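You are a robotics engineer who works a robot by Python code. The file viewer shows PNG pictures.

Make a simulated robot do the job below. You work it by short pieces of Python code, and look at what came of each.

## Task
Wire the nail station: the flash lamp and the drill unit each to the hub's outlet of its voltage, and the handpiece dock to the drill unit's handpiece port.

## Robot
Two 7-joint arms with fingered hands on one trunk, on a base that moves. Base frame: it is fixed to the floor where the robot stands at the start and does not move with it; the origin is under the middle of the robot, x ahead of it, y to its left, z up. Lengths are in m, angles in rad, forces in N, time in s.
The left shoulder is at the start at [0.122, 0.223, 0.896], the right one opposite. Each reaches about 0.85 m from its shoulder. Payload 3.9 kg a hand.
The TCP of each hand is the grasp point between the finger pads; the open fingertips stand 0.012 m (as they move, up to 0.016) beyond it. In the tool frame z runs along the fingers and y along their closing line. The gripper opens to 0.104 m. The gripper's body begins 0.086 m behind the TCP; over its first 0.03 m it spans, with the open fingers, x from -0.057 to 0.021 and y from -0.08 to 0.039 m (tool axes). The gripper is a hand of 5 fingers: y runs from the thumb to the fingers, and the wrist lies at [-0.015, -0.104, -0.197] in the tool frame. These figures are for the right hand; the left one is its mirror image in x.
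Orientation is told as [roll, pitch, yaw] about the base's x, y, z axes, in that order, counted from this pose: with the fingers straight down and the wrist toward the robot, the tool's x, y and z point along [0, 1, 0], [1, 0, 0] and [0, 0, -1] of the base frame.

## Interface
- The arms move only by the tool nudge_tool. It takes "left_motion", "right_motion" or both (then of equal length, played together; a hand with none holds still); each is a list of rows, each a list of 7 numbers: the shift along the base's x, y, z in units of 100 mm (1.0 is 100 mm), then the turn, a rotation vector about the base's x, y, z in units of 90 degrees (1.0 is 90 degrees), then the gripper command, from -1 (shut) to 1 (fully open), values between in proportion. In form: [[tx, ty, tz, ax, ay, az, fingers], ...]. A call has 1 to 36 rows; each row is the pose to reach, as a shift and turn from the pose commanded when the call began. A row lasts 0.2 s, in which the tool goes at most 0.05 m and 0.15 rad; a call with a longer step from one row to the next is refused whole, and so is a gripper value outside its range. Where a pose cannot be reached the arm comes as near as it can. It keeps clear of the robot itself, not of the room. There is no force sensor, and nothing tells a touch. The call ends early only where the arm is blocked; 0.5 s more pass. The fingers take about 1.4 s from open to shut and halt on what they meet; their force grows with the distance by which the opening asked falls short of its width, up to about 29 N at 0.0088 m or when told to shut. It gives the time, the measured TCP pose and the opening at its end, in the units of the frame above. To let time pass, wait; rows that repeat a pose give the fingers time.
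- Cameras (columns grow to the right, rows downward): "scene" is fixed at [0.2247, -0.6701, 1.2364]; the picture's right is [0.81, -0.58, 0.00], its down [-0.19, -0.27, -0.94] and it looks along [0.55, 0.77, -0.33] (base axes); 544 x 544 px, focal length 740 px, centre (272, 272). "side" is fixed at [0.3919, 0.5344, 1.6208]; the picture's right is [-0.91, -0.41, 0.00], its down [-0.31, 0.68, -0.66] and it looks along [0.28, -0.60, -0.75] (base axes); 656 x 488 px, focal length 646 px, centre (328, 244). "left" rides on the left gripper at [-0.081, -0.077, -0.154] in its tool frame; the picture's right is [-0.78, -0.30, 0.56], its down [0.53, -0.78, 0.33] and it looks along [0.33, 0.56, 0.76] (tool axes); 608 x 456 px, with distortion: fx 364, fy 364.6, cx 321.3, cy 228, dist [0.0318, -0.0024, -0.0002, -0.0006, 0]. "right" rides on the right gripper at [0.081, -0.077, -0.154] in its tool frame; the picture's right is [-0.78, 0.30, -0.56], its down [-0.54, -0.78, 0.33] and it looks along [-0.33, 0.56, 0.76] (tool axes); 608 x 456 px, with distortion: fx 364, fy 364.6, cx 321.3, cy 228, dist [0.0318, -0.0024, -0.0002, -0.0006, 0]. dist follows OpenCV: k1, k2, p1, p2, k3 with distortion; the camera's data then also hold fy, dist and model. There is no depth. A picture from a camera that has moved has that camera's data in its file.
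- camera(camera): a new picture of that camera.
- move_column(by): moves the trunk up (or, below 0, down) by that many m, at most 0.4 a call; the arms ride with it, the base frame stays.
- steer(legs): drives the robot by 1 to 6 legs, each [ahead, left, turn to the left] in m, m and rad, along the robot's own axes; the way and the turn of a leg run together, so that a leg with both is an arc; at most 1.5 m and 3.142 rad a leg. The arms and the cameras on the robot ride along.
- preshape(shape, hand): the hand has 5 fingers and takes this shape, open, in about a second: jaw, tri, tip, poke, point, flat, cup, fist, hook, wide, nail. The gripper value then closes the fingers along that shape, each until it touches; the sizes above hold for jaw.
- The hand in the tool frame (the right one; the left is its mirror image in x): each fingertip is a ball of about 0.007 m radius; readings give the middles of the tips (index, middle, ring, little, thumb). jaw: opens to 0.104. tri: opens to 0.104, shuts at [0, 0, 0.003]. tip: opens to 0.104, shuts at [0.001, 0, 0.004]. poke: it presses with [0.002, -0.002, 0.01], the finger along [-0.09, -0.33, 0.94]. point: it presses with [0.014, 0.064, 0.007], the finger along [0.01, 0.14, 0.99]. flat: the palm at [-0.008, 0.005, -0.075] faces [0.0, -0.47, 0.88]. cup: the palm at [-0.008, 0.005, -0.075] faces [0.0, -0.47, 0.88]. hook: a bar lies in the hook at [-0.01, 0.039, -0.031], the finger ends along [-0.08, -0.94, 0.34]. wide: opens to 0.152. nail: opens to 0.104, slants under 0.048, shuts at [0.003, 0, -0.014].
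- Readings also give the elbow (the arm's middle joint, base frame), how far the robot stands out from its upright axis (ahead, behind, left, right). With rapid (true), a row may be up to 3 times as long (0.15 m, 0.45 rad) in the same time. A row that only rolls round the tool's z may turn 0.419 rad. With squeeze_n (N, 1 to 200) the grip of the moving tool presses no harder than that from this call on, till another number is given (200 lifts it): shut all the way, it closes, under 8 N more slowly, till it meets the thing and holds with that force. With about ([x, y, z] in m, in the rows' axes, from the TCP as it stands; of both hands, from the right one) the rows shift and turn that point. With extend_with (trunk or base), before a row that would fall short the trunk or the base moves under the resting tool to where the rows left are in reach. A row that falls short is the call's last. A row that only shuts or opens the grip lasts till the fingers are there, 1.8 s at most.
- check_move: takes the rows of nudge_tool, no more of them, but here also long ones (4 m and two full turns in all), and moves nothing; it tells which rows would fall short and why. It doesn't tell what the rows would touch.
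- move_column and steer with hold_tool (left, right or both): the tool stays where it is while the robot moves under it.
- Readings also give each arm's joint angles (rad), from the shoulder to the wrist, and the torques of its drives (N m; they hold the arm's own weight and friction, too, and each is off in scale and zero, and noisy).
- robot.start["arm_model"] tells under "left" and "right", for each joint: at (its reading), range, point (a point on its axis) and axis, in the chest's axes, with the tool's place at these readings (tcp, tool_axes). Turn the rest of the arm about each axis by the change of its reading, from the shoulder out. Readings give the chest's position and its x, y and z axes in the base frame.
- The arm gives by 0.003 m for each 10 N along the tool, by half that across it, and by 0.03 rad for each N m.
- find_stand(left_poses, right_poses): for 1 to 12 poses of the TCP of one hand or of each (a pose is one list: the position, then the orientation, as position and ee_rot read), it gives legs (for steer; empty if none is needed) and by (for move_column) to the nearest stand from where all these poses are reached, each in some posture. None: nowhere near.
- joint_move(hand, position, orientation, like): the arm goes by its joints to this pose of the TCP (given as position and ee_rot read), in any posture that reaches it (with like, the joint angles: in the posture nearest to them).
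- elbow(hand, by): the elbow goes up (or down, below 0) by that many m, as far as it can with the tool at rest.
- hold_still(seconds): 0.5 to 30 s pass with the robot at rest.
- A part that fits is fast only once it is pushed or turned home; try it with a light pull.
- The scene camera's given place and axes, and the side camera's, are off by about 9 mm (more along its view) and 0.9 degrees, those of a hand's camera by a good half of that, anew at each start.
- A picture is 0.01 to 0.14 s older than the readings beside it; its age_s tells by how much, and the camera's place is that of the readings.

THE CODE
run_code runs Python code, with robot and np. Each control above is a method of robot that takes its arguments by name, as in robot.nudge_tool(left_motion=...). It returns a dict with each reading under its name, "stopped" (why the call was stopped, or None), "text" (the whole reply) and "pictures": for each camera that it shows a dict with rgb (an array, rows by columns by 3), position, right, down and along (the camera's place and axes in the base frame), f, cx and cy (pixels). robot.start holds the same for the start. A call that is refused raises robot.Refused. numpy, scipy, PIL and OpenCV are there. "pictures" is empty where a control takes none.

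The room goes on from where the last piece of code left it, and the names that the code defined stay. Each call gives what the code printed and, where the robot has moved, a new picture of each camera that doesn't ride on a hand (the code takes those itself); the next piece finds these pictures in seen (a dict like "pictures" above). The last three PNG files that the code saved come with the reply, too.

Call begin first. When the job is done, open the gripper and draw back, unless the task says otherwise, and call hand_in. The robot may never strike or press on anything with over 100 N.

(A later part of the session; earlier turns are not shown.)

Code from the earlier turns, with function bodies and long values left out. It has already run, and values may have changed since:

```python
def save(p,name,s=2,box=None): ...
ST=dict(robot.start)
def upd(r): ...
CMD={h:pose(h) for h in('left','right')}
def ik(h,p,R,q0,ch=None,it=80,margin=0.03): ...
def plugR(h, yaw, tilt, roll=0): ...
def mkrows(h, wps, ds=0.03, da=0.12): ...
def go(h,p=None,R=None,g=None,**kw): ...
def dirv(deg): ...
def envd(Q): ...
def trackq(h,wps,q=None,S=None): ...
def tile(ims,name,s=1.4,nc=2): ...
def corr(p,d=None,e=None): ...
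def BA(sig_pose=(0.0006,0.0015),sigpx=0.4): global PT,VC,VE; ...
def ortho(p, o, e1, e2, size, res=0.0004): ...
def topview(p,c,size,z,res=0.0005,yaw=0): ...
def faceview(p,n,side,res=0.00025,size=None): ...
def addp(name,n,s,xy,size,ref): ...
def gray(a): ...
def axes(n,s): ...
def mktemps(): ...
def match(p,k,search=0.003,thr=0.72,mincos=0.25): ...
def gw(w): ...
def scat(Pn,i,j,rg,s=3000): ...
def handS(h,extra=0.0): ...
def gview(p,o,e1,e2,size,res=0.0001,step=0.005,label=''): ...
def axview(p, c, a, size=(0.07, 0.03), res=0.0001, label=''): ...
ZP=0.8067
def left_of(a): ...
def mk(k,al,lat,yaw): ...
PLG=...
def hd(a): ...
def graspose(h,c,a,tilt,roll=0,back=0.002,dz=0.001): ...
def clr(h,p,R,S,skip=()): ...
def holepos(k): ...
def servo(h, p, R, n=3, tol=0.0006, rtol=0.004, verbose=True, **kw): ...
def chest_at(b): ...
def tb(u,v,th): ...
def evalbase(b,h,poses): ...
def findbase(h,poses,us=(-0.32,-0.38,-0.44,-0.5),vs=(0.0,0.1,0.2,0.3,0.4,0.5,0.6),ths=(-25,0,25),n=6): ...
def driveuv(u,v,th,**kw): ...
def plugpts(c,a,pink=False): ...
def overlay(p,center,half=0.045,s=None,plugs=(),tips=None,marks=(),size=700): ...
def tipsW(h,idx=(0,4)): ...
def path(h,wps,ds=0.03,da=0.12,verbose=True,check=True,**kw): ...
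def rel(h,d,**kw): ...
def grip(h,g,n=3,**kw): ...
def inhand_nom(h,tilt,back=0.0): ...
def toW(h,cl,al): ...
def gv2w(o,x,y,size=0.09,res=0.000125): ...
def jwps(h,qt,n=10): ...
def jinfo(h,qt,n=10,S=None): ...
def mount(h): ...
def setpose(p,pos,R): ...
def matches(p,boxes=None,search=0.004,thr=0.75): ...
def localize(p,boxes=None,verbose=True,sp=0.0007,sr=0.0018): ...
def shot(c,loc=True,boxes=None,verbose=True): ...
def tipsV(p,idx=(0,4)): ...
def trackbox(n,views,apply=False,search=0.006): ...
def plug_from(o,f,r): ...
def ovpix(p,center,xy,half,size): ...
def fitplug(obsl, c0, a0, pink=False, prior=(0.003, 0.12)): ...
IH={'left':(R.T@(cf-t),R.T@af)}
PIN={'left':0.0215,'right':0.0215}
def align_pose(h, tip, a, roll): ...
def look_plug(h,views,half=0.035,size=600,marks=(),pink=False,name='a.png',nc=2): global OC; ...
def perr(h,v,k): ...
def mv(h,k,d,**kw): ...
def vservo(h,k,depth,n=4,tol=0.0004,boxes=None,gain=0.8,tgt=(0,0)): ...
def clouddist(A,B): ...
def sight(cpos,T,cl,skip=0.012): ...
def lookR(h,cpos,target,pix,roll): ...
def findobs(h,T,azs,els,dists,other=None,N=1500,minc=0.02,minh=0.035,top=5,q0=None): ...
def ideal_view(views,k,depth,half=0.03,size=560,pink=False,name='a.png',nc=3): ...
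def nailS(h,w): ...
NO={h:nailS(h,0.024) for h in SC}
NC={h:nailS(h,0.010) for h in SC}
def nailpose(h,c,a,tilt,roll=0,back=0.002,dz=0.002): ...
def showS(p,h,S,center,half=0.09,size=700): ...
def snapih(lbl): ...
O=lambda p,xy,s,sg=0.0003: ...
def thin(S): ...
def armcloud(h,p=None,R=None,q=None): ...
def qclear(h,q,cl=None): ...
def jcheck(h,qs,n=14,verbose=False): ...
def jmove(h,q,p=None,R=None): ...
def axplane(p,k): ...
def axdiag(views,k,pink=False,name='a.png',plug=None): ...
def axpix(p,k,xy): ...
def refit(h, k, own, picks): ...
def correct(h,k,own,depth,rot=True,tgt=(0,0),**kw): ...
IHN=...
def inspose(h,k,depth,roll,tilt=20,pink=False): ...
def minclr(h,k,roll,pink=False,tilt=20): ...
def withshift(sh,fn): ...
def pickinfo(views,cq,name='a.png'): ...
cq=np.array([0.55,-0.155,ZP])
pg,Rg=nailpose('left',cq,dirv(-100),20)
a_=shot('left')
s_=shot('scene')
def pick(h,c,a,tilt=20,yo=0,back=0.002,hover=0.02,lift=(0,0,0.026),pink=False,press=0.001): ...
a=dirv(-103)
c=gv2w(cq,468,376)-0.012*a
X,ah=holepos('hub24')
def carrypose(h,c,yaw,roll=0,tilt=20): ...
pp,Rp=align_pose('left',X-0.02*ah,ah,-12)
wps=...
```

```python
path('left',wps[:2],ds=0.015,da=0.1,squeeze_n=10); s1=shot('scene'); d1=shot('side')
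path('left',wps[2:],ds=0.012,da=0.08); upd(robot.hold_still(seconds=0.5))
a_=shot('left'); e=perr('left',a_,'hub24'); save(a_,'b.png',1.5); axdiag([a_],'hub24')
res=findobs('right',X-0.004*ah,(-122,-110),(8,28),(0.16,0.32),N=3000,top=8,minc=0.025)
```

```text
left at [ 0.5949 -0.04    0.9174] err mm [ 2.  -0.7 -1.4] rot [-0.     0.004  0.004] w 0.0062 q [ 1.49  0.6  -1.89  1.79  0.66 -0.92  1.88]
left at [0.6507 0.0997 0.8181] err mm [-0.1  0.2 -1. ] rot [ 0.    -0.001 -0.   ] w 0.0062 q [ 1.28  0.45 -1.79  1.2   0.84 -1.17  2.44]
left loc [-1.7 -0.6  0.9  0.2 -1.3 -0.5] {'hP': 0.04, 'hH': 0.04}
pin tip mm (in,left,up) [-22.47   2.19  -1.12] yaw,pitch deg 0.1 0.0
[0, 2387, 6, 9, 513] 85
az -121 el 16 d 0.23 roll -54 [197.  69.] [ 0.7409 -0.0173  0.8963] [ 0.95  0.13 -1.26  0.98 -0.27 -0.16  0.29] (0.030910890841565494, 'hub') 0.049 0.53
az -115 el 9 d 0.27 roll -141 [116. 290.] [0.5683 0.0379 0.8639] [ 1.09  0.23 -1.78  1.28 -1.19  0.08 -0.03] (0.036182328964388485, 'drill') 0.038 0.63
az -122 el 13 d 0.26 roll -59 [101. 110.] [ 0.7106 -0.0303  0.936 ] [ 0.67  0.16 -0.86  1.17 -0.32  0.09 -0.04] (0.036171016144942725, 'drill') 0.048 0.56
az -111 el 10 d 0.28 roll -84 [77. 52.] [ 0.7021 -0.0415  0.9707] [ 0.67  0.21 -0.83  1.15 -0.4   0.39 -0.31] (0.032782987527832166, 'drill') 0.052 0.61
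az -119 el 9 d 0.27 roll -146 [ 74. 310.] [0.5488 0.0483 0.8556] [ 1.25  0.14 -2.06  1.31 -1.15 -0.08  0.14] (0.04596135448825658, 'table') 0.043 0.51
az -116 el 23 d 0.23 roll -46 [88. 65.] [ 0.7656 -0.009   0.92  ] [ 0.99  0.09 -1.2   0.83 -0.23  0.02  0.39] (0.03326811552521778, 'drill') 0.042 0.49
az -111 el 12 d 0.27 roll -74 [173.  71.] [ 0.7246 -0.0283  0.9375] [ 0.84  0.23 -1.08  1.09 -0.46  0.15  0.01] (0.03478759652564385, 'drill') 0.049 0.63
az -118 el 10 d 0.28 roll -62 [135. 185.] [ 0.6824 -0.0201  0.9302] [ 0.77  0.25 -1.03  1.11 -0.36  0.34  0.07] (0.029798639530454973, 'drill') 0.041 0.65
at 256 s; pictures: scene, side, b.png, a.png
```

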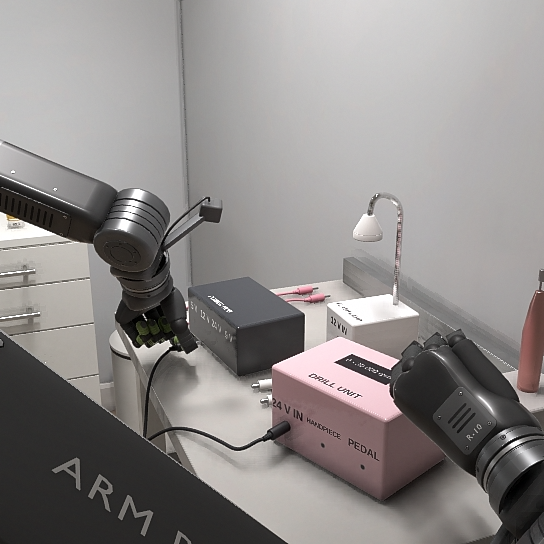

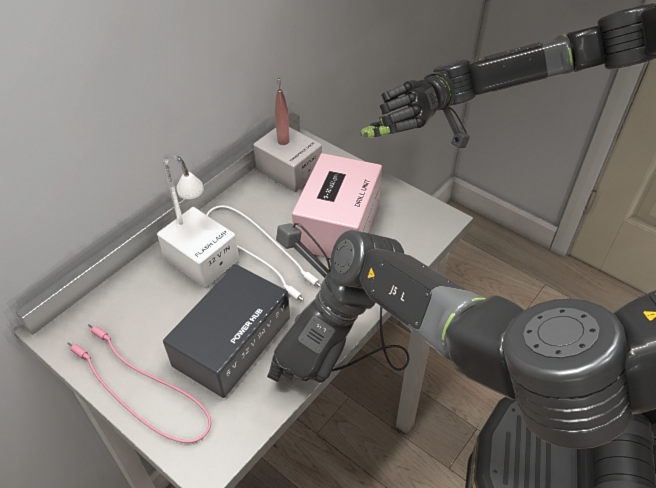

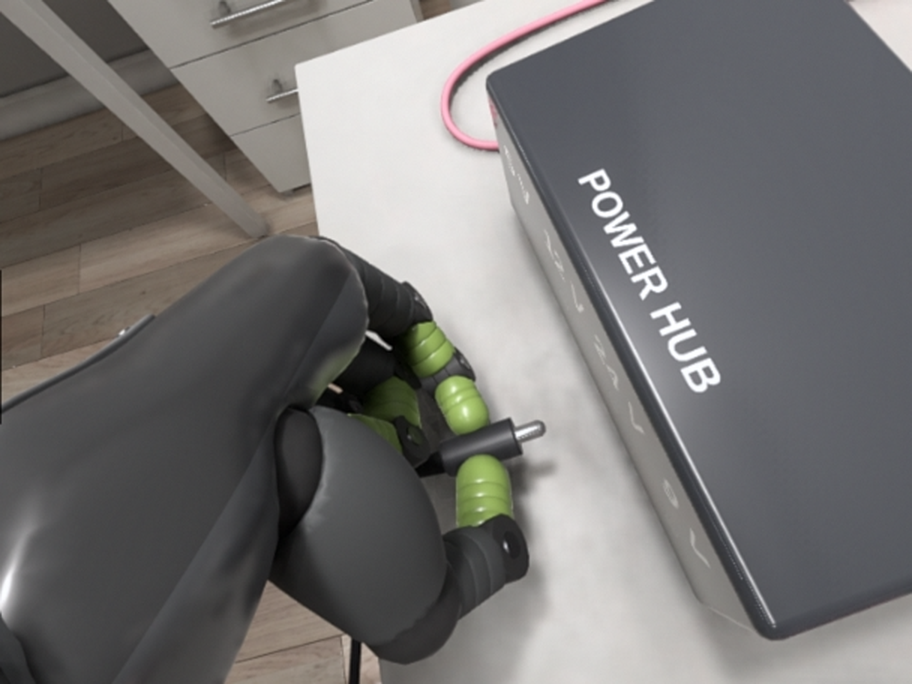

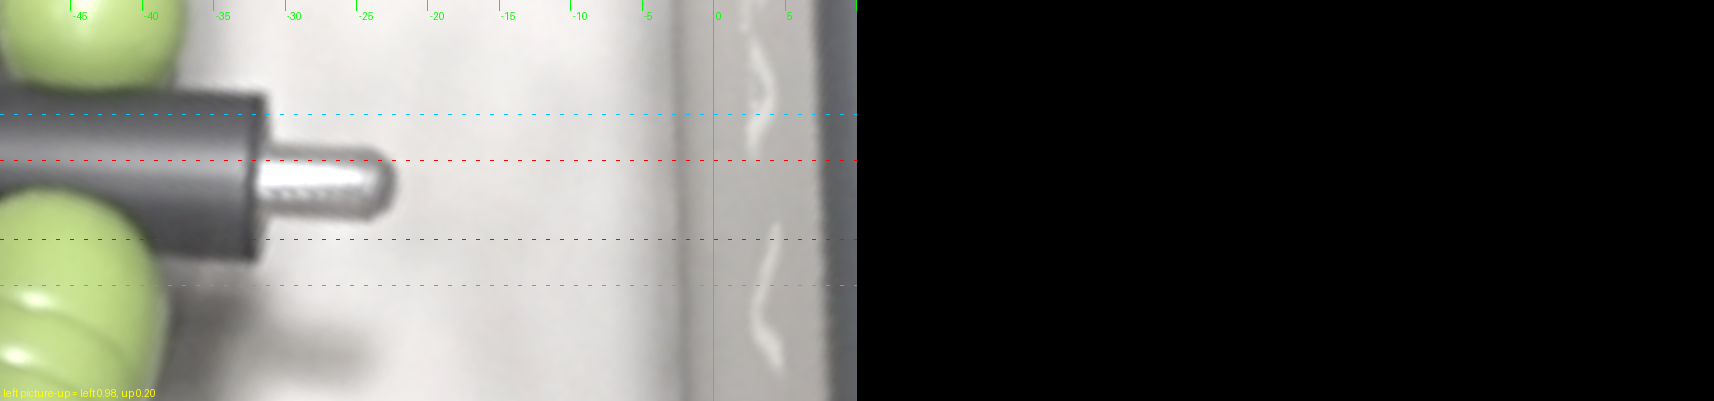

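```python
def cartcheck(h,wps,cl=None):
    q=np.array(ST[h+'_joint angles']); worst=(9,''); ee=0
    for p,R,g in mkrows(h,wps,0.025,0.12):
        q,e=ik(h,p,R,q); ee=max(ee,e); c=qclear(h,q,cl)
        if c[0]<worst[0]: worst=c
    return worst,round(ee,4),np.round(q,2)
pf=pp+0.03*ah; qf,_=ik('left',pf,Rp,ST['left_joint angles']); clf=armcloud('left',pf,Rp,qf)
for i in range(8): print(i,qclear('right',res[i]['q'],clf))
ob_=res[2]
p0,R0r=CMD['right']
wr=[(p0+[-0.02,0,0.06],R0r,None),(ob_['p']+[-0.02,-0.05,0.05],ob_['R'],None),(ob_['p'],ob_['R'],None)]
print(cartcheck('right',wr))
```

```text
0 (0.027921814076975308, 'hub')
1 (0.033133600768015414, 'drill')
2 (0.026708917289840053, 'other')
3 (0.032233024834556465, 'drill')
4 (0.04298684397502113, 'table')
5 (0.02983339295103748, 'other')
6 (0.0317943199335818, 'drill')
7 (0.023841942590085763, 'other')
((0.03317164712909072, 'drill'), np.float64(0.0), array([ 0.66,  0.16, -0.85,  1.17, -0.4 ,  0.09,  0.03]))
at 256 s; pictures: none, as the robot has not moved
```

```python
path('right',wr,ds=0.025)
correct('left','hub24',a_,-0.010)
a_=shot('left'); o_=shot('right'); e=perr('left',a_,'hub24'); axdiag([a_,o_],'hub24'); save(o_,'b.png',1.5)
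```

```text
right at [ 0.7115 -0.0293  0.9373] err mm [0.9 1.  1.3] rot [-0.002  0.004  0.004] w 0.0173 q [ 0.67  0.17 -0.86  1.18 -0.39  0.09  0.03]
left at [0.6638 0.0965 0.8199] err mm [ 0.9  1.  -0.3] rot [ 0.    -0.001 -0.   ] w 0.0062 q [ 1.28  0.41 -1.78  1.13  0.86 -1.17  2.41]
left loc [-2.2  0.1  0.3 -0.3 -1.3 -0.4] {'hP': 0.04, 'hH': 0.01}
right loc [ 0.3 -1.1  0.3  1.9  0.5  0.6] {'l12': 0.03, 'lIN': 0.09, 'lamp': 0.09}
pin tip mm (in,left,up) [-9.63 -0.11  0.23] yaw,pitch deg 0.1 -0.0
at 262 s; pictures: scene, side, a.png, b.png
```

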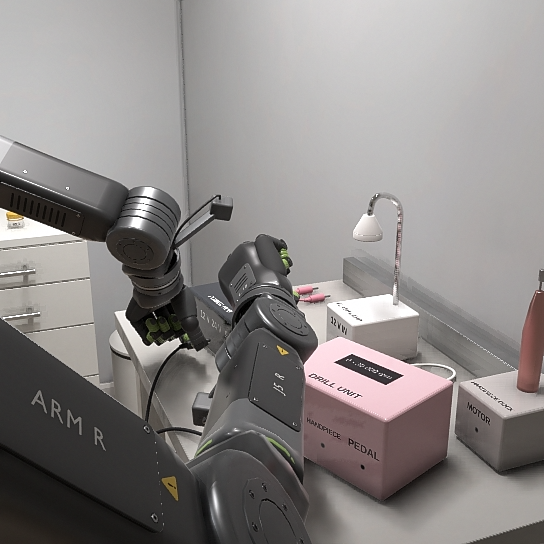

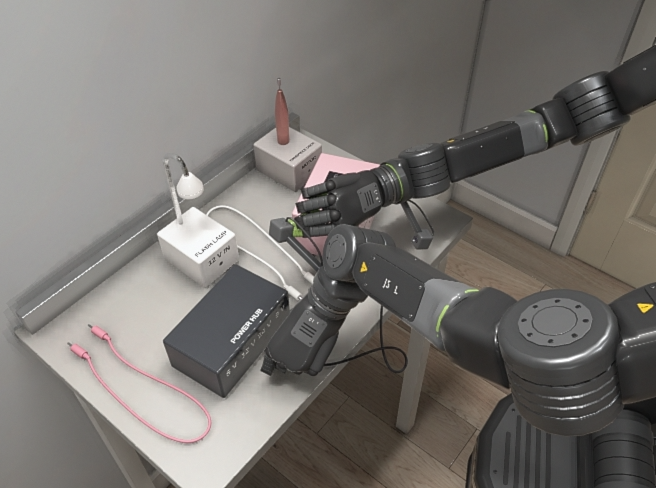

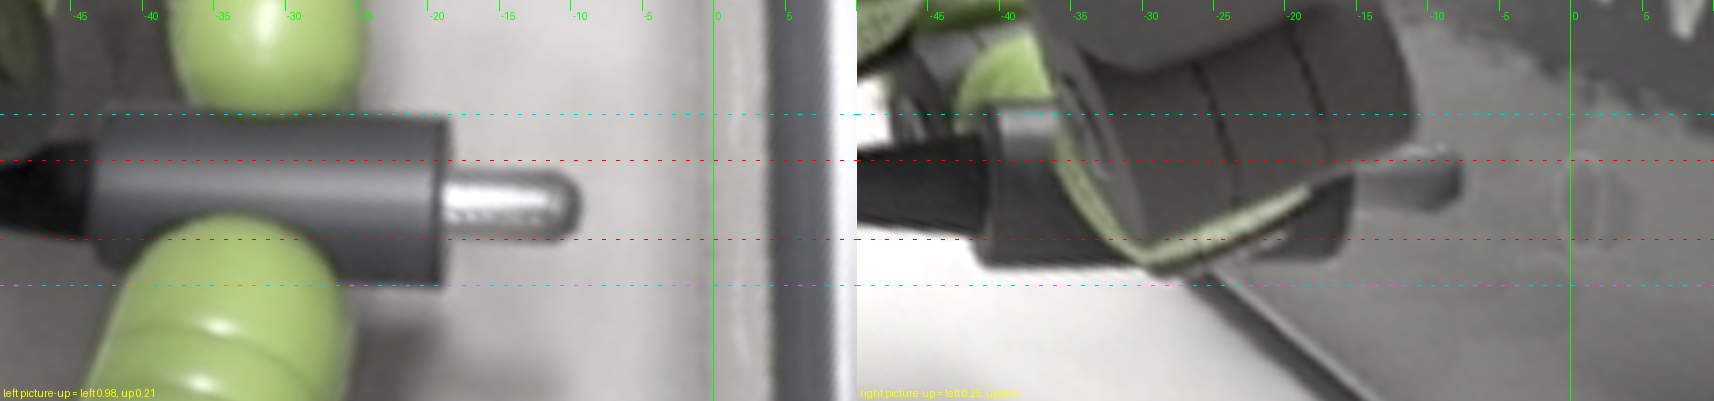

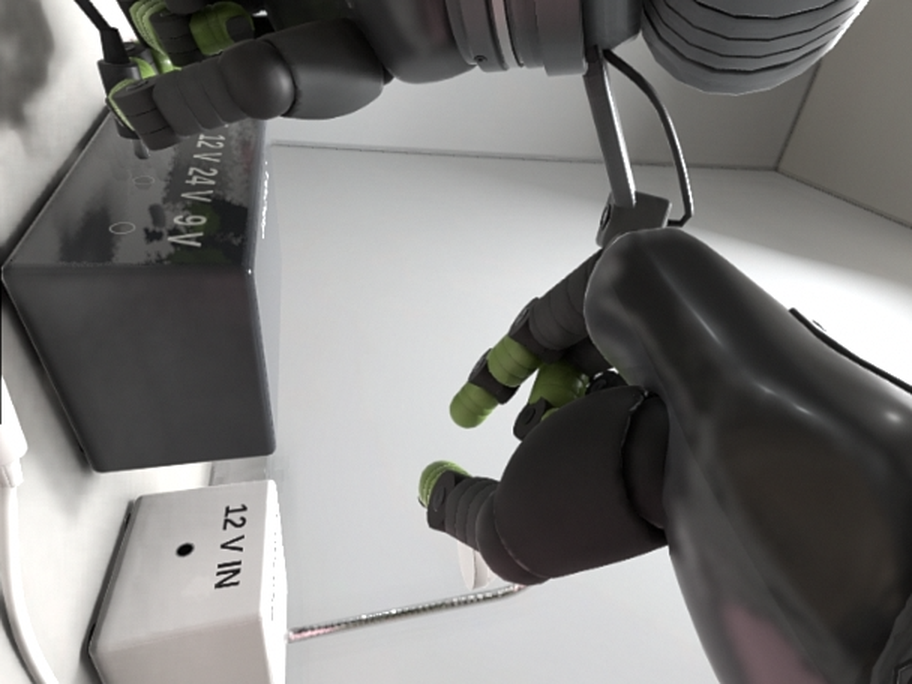

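```python
refit('left','hub24',a_,[(a_,(581,207),0.0215,0.0003),(a_,(446,203),0.012,0.0003),(a_,(103,191),-0.012,0.0004),(o_,(1463-18,177),0.0215,0.0004),(o_,(975-18,184),-0.012,0.0005)])
correct('left','hub24',a_,-0.003)
a_=shot('left'); o_=shot('right'); e=perr('left',a_,'hub24'); axdiag([a_,o_],'hub24')
```

```text
fit res [ 0.1 -0.  -0.4 -0.  -0.4  0.  -0.1  0.2 -0.1  0.5  0.1  0.   0.3 -0.4  0.2]
(array([-0.0042, -0.0031, -0.0115]), array([-0.9445, -0.0469,  0.325 ]))
pin tip mm (in,left,up) [-9.28 -0.89  1.85] yaw,pitch deg -2.3 1.5
left at [0.6697 0.0949 0.8178] err mm [ 1.   0.2 -1.2] rot [-0.002 -0.001  0.003] w 0.0062 q [ 1.27  0.36 -1.76  1.05  0.89 -1.2   2.39]
left loc [-2.7  0.   0.2 -0.  -1.3 -0.2] {'hP': 0.02}
right loc [ 0.3 -1.1  0.4  1.8  0.6  0.7] {'l12': 0.05, 'lIN': 0.08, 'lamp': 0.1}
pin tip mm (in,left,up) [-3.7  -0.77  0.58] yaw,pitch deg 0.1 -0.1
at 264 s; pictures: scene, side, a.png
```

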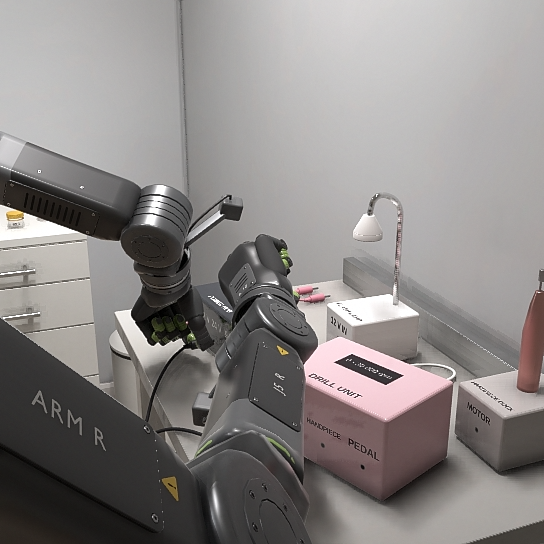

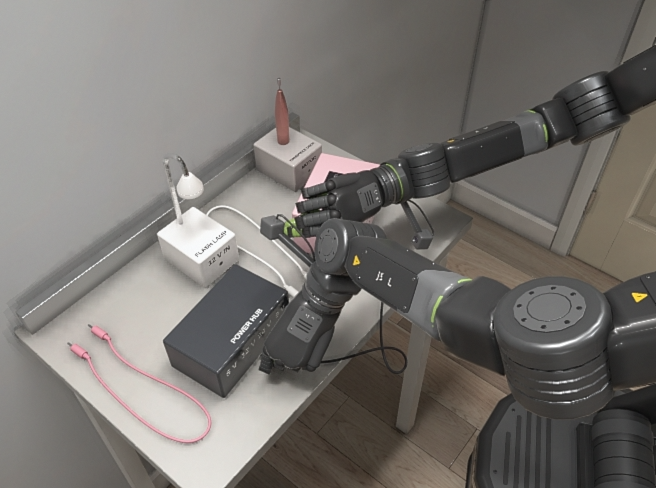

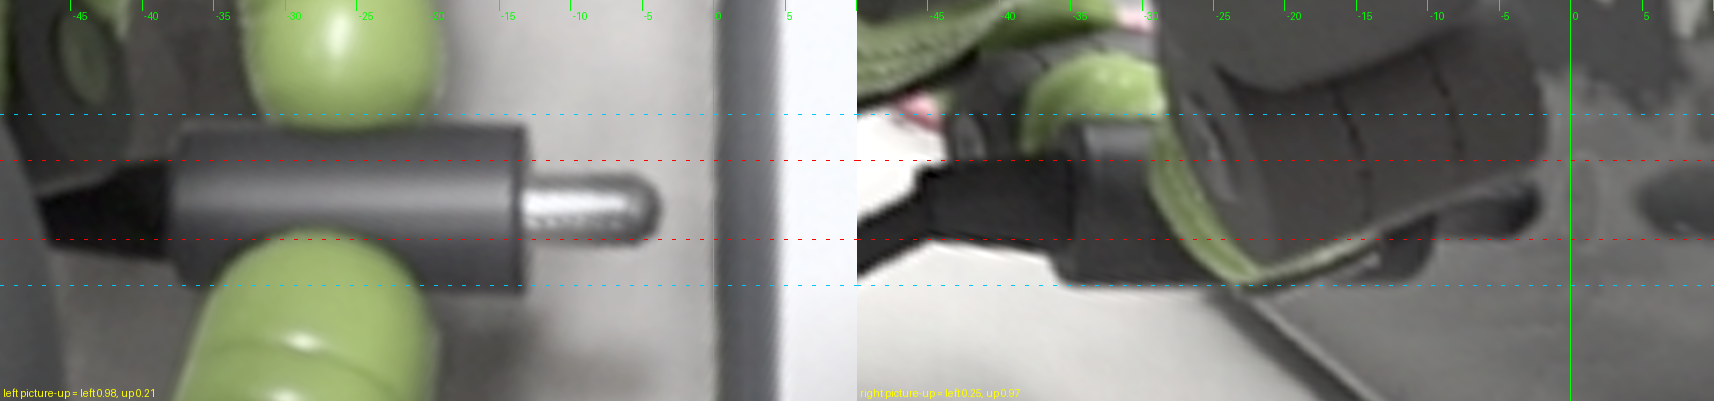

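```python
mv('left','hub24',[0,0.0007,0]); mv('left','hub24',[0.008,0,0],ds=0.0015,verbose=True); upd(robot.hold_still(seconds=0.5))
a_=shot('left'); o_=shot('right',verbose=False); d_=shot('side'); e=perr('left',a_,'hub24'); trackbox('hub',[d_,shot('scene')]); axdiag([a_,o_],'hub24'); print(ST['left_joint torques'])
```

```text
left at [0.6766 0.0952 0.8183] err mm [-0.1  1.  -0.7] rot [-0.001 -0.     0.004] w 0.0059 q [ 1.27  0.33 -1.75  1.    0.9  -1.18  2.36]
left loc [-2.   0.1  0.1 -0.2 -1.2 -0.2] {'hP': 0.02}
pin tip mm (in,left,up) [3.45 0.36 0.53] yaw,pitch deg 0.1 -0.1
hub moved by mm,mm,deg [0.09 0.01 0.09] n [3, 2] rms px 0.05 from start [0.1 0. ] 0.1
[20.46, 0.4, 5.12, 0.67, -0.96, 0.7, 0.08]
at 266 s; pictures: scene, side, a.png
```

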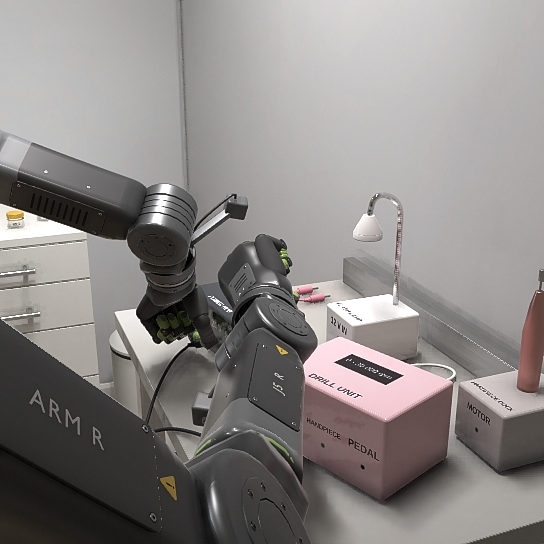

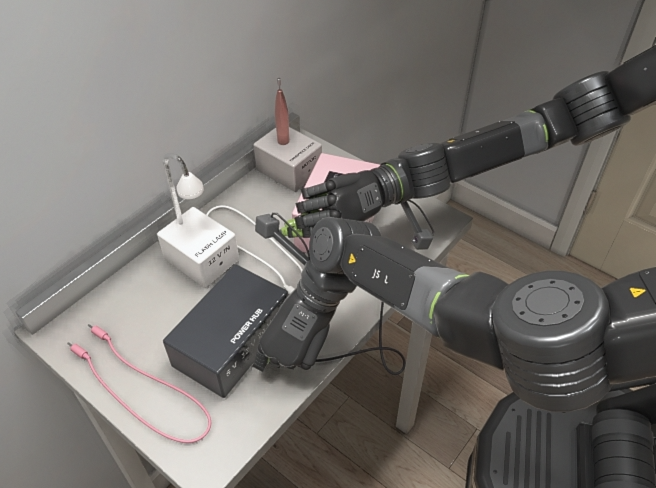

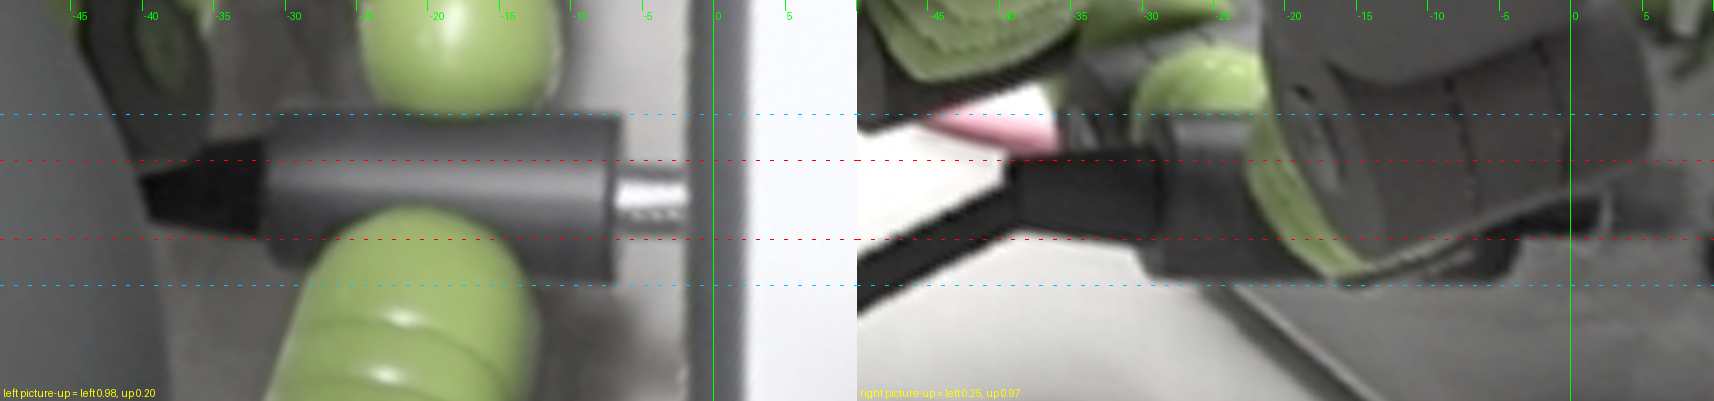

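```python
vs=[]
for d in(0.006,0.0035):
    mv('left','hub24',[d,0,0],ds=0.001,verbose=True); upd(robot.hold_still(seconds=0.5))
    d_=shot('side'); trackbox('hub',[d_,shot('scene')],apply=True); a_=shot('left'); o_=shot('right',verbose=False); e=perr('left',a_,'hub24'); vs+=[a_,o_]; print(ST['left_joint torques'])
axdiag(vs,'hub24')
```

```text
left at [0.6813 0.0948 0.8174] err mm [-1.4  1.4 -1.6] rot [-0.     0.001  0.003] w 0.0053 q [ 1.27  0.31 -1.75  0.96  0.91 -1.18  2.34]
hub moved by mm,mm,deg [ 0.12 -0.    0.08] n [3, 2] rms px 0.05 from start [ 0.1 -0. ] 0.1
left loc [-3.1 -0.3  0.   0.3 -1.3 -0.2] {'hP': 0.02}
pin tip mm (in,left,up) [ 7.45  0.86 -0.06] yaw,pitch deg 0.0 -0.1
[22.35, -0.36, 5.49, 0.11, -1.49, 1.42, 0.18]
left at [0.683  0.0939 0.8167] err mm [-3.1  1.  -2.3] rot [-0.     0.001  0.003] w 0.0051 q [ 1.26  0.3  -1.74  0.93  0.91 -1.17  2.33]
hub moved by mm,mm,deg [ 0.05 -0.05 -0.06] n [3, 2] rms px 0.09 from start [ 0.2 -0.1] 0.0
left loc [-1.9 -0.4 -0.   0.3 -1.1 -0.2] {'hP': 0.02}
pin tip mm (in,left,up) [10.82  1.01 -0.61] yaw,pitch deg 0.1 -0.1
[22.49, -0.53, 5.24, 0.32, -1.59, 1.46, 0.23]
at 270 s; pictures: scene, side, a.png
```

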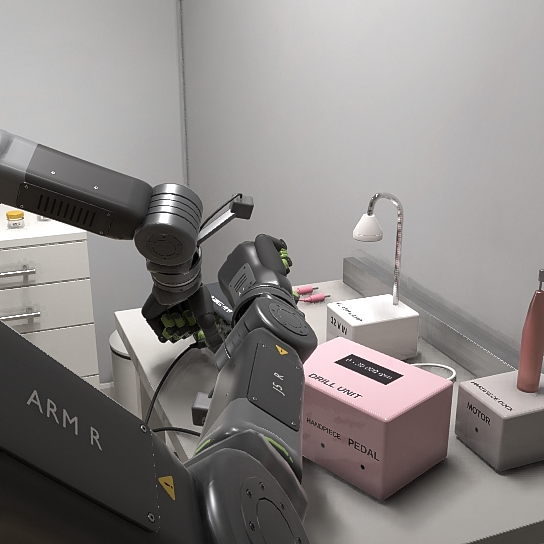

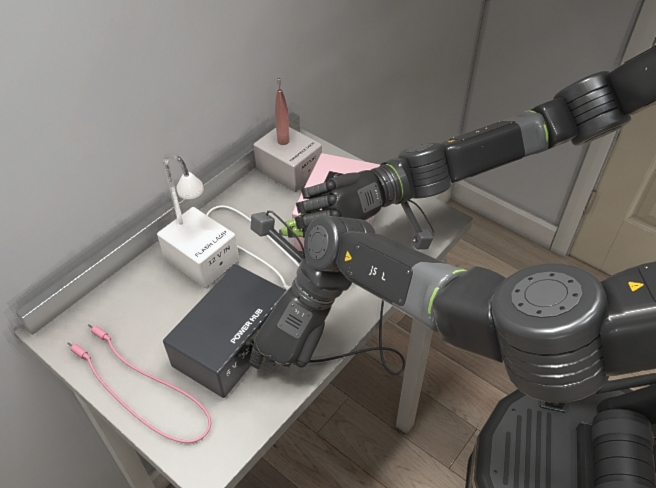

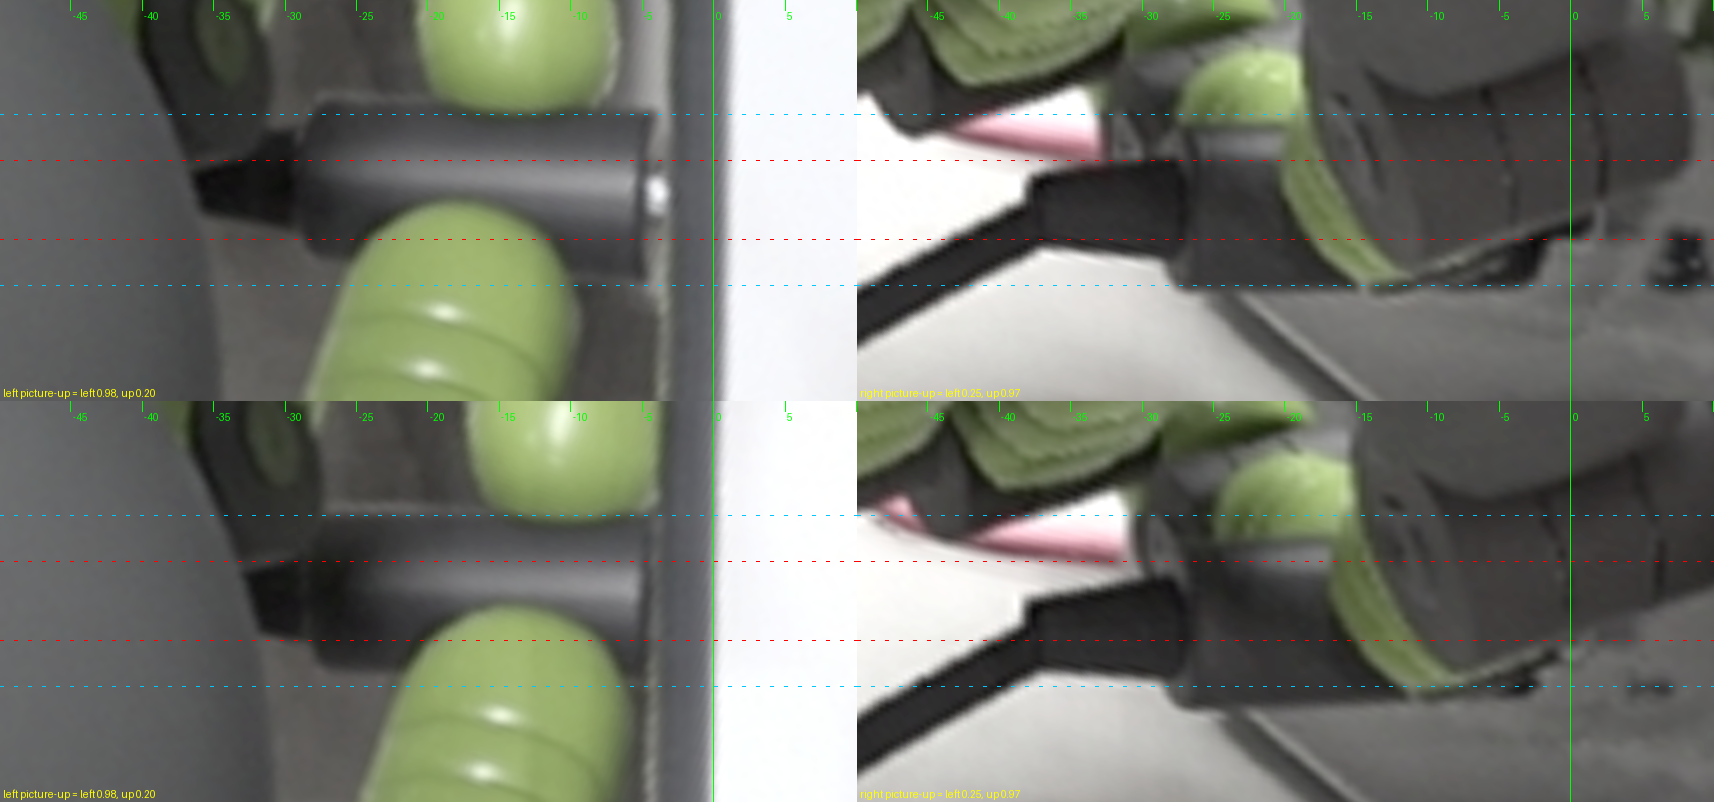

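```python
mv('left','hub24',[-0.003,-0.0005,0.001])
grip('left',gw(0.018),n=2)
zt=CMD['left'][1][:,2]; d=zt-(zt@ah)*ah; d/=np.linalg.norm(d)
rel('left',-0.011*ah+0.0028*d,ds=0.005)
grip('left',-1,squeeze_n=25); upd(robot.hold_still(seconds=0.5))
a_=shot('left'); o_=shot('right',verbose=False); axdiag([a_,o_],'hub24'); print(ST['left_grip_width'])
```

```text
left at [0.684  0.0946 0.8205] err mm [0.9 1.8 0.5] rot [-0.001 -0.001  0.005] w 0.0175 q [ 1.27  0.31 -1.74  0.96  0.91 -1.18  2.34]
left at [0.6729 0.0937 0.8166] err mm [ 0.8 -0.2 -0.6] rot [-0.001 -0.001  0.005] w 0.0175 q [ 1.26  0.35 -1.74  1.02  0.89 -1.19  2.37]
left at [0.6733 0.0936 0.8169] err mm [ 1.2 -0.3 -0.3] rot [-0.001 -0.001  0.005] w 0.005 q [ 1.26  0.34 -1.74  1.02  0.89 -1.19  2.37]
left loc [-2.5 -0.1  0.1  0.1 -1.2 -0.2] {'hP': 0.02}
0.0049
at 276 s; pictures: scene, side, a.png
```

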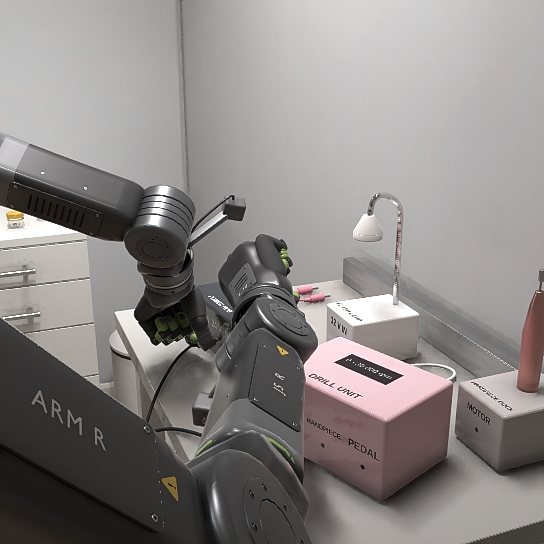

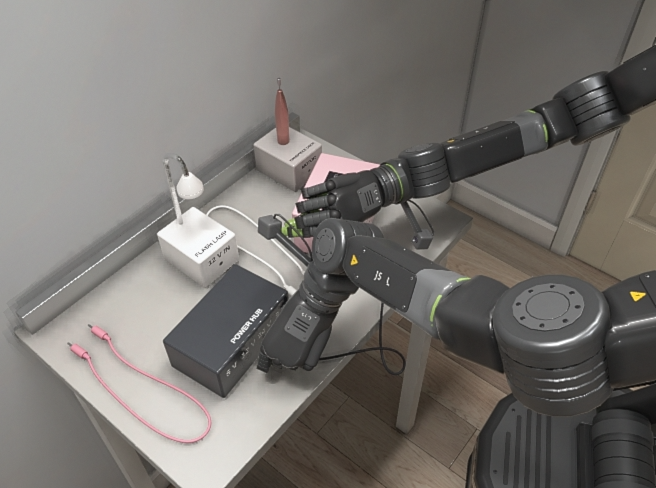

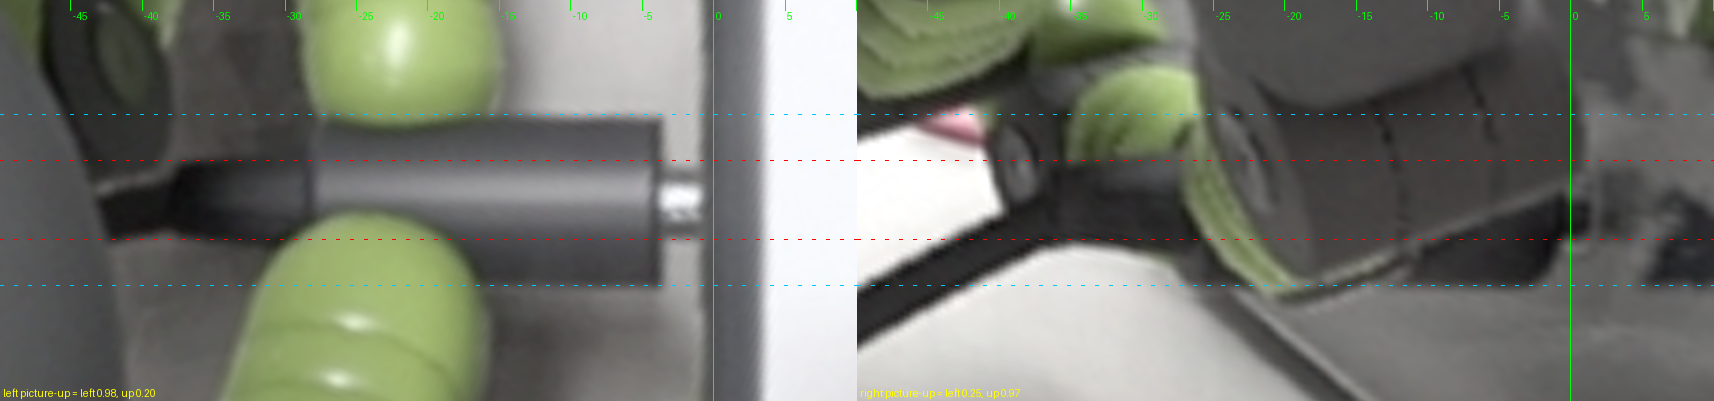

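```python
vs=[]
for d in(0.0045,0.0025):
    mv('left','hub24',[d,0,0],ds=0.001,verbose=True); upd(robot.hold_still(seconds=0.5))
    d_=shot('side'); trackbox('hub',[d_,shot('scene')],apply=True); a_=shot('left'); o_=shot('right',verbose=False); vs+=[a_,o_]; print(ST['left_joint torques'])
axdiag(vs,'hub24')
```

```text
left at [0.6753 0.0942 0.8146] err mm [-1.3  1.  -2.6] rot [-0.001 -0.001  0.006] w 0.0049 q [ 1.26  0.33 -1.74  0.99  0.89 -1.19  2.36]
hub moved by mm,mm,deg [-0.06  0.05  0.07] n [3, 2] rms px 0.05 from start [ 0.1 -0. ] 0.1
left loc [-2.7 -0.5  0.   0.4 -1.2 -0.3] {'hP': 0.02}
[21.28, -0.7, 5.45, 0.73, -1.3, 1.19, 0.16]
left at [0.6769 0.095  0.8156] err mm [-2.2  2.1 -1.6] rot [-0.001  0.001  0.005] w 0.0053 q [ 1.26  0.32 -1.74  0.98  0.89 -1.18  2.35]
hub moved by mm,mm,deg [ 0.01 -0.   -0.01] n [3, 2] rms px 0.05 from start [ 0.1 -0. ] 0.1
left loc [-2.1  0.2  0.1 -0.2 -1.2 -0.2] {'hP': 0.02}
[21.31, -0.73, 5.59, 0.49, -1.26, 1.2, 0.17]
at 279 s; pictures: scene, side, a.png
```

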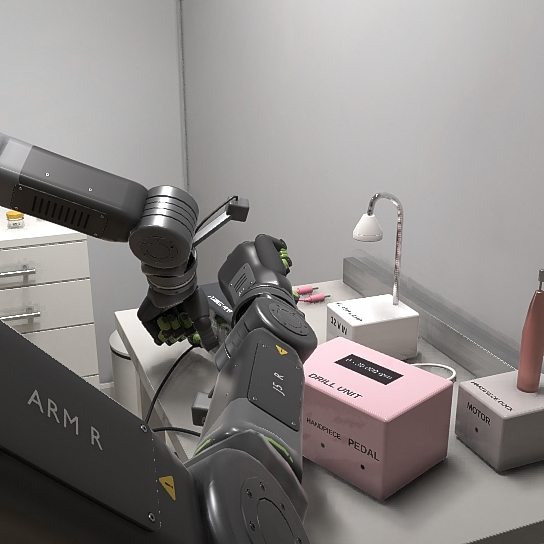

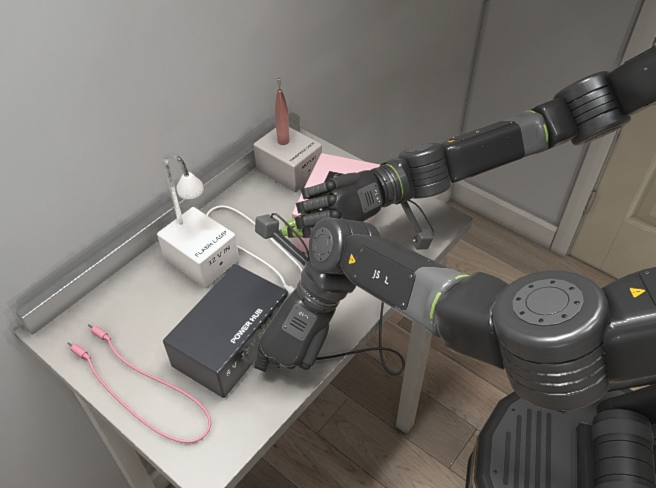

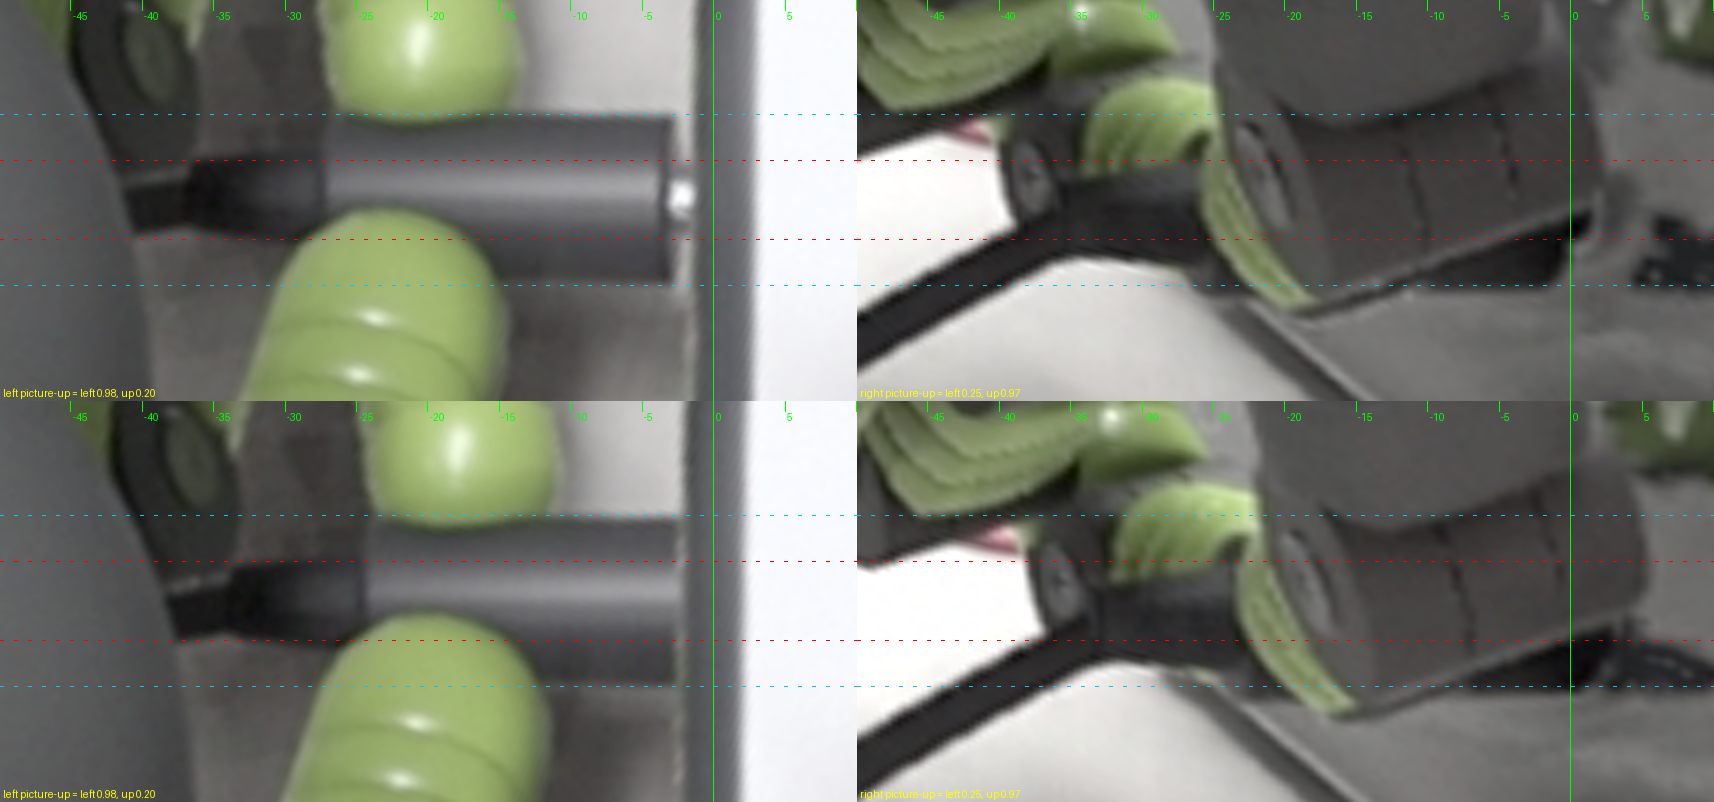

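```python
vs=[]
for d in([0.002,0,0.0008],[-0.0055,0,0]):
    mv('left','hub24',d,ds=0.001,verbose=True); upd(robot.hold_still(seconds=0.5))
    trackbox('hub',[shot('side'),shot('scene')],apply=True); vs+=[shot('right',verbose=False)]; print(ST['left_joint torques'])
mv('left','hub24',[0.001,0,0]); grip('left',gw(0.026)); mv('left','hub24',[-0.006,0,0.03],ds=0.008); mv('left','hub24',[-0.03,0.01,0.04]); upd(robot.hold_still(seconds=0.5))
vs+=[shot('right'),shot('left')]; axdiag(vs,'hub24')
```

```text
left at [0.6772 0.0939 0.8154] err mm [-3.8  1.3 -2.6] rot [-0.002  0.001  0.006] w 0.0054 q [ 1.26  0.32 -1.74  0.97  0.9  -1.18  2.34]
hub moved by mm,mm,deg [0.01 0.   0.  ] n [3, 2] rms px 0.05 from start [ 0.1 -0. ] 0.1
[23.23, -0.97, 5.93, 0.26, -1.6, 1.82, 0.22]
left at [0.6763 0.0938 0.8163] err mm [ 0.7  0.4 -1.7] rot [-0.003 -0.     0.001] w 0.0054 q [ 1.26  0.33 -1.74  0.99  0.89 -1.19  2.35]
hub moved by mm,mm,deg [ 0.   -0.    0.01] n [3, 2] rms px 0.05 from start [ 0.1 -0. ] 0.1
[20.64, 0.07, 4.81, 0.77, -0.84, 0.36, 0.05]
left at [0.677  0.0936 0.8168] err mm [ 0.4  0.4 -1.2] rot [-0.001 -0.     0.004] w 0.0259 q [ 1.26  0.33 -1.74  0.99  0.89 -1.19  2.35]
right loc [ 1.8 -1.2  0.2  0.3  2.1  0.5] {'h5': 0.11, 'h12': 0.08, 'h24': 0.17, 'h9': 0.1, 'l12': 0.13, 'lIN': 0.01, 'lamp': 0.11}
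left loc [-2.1 -0.5  1.   0.5 -2.2 -0.4] {'hP': 0.05, 'hH': 0.05}
at 287 s; pictures: scene, side, a.png
```

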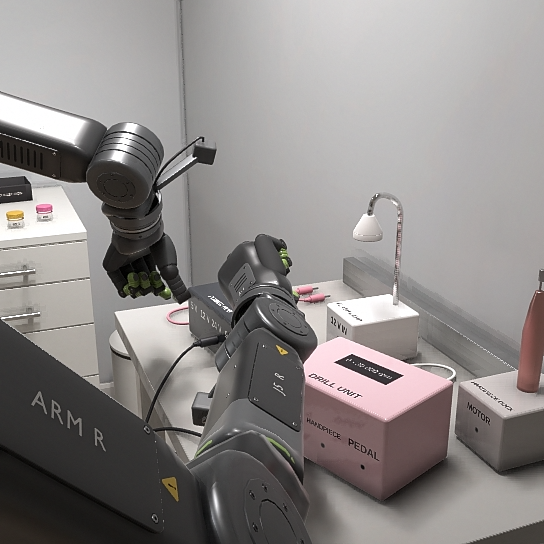

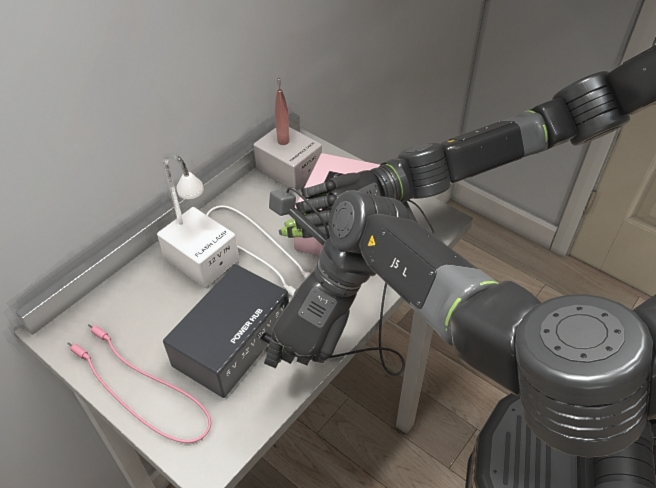

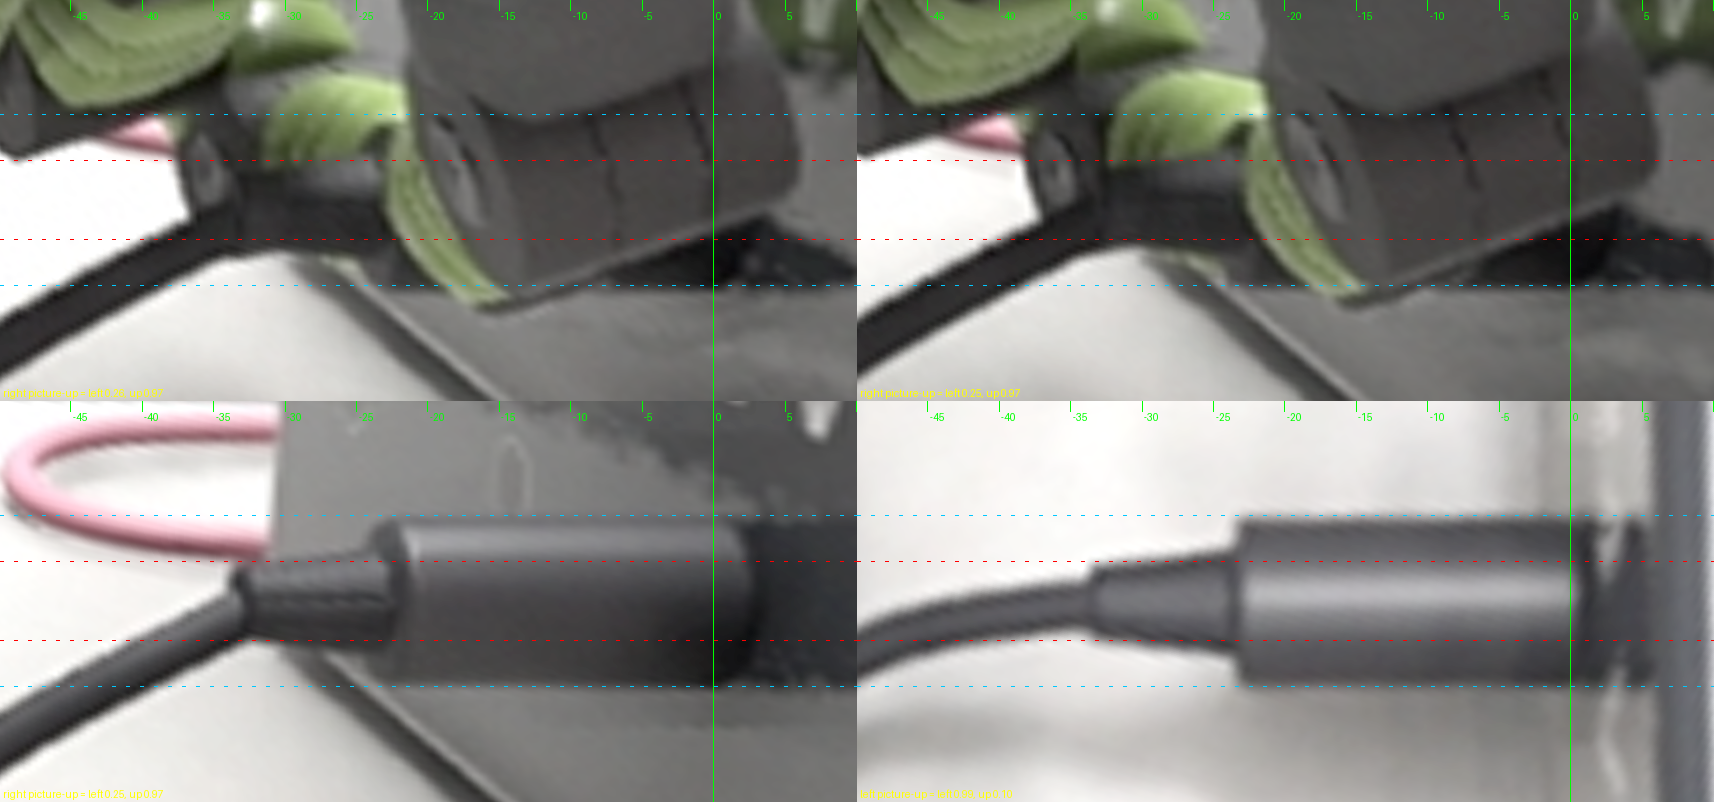

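```python
print(clouddist(armcloud('left'),armcloud('right')))
wr=[(CMD['right'][0]+[-0.02,-0.07,0.04],None,None),(np.array([0.62,-0.30,1.02]),None,None)]
print(cartcheck('right',wr)); path('right',wr)
for sh in[(-0.02,0.014,0),(-0.025,0.014,0),(-0.03,0.012,0),(-0.025,0.012,-4),(-0.02,0.012,-6)]:
    print('hub',sh,[(roll,withshift({'hub':sh},lambda:minclr('right','lamp',roll))) for roll in(5,10,15,20)],withshift({'hub':sh},lambda:clr('right',*nailpose('right',*PLG['w1'],20),NO['right'],('table',))))
```

```text
0.07543449683846017
((0.037942200859672884, 'drill'), np.float64(0.0), array([ 0.25,  1.01, -0.56,  1.98, -0.19,  0.12,  0.22]))
right at [ 0.6207 -0.3015  1.0204] err mm [ 0.7 -1.5  0.4] rot [0.001 0.003 0.005] w 0.0173 q [ 0.26  1.02 -0.57  1.98 -0.17  0.12  0.21]
hub (-0.02, 0.014, 0) [(5, 'hub 7 table 23'), (10, 'hub 9 table 20'), (15, 'hub 12 lamparm 13'), (20, 'lamparm 6 table 13')] drill -2 hub -2
hub (-0.025, 0.014, 0) [(5, 'hub 7 table 23'), (10, 'hub 10 table 20'), (15, 'hub 12 lamparm 13'), (20, 'lamparm 6 table 13')] drill -2 hub -1
hub (-0.03, 0.012, 0) [(5, 'hub 6 table 23'), (10, 'hub 8 table 20'), (15, 'hub 11 lamparm 13'), (20, 'lamparm 6 table 13')] hub -3 drill -2
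hub (-0.025, 0.012, -4) [(5, 'hub -1 table 23'), (10, 'hub 1 table 20'), (15, 'hub 4 lamparm 13'), (20, 'lamparm 6 hub 7')] hub -8 drill -2
hub (-0.02, 0.012, -6) [(5, 'hub -5 table 23'), (10, 'hub -2 table 20'), (15, 'hub 1 lamparm 13'), (20, 'hub 3 lamparm 6')] hub -10 drill -2
at 290 s; pictures: scene, side
```

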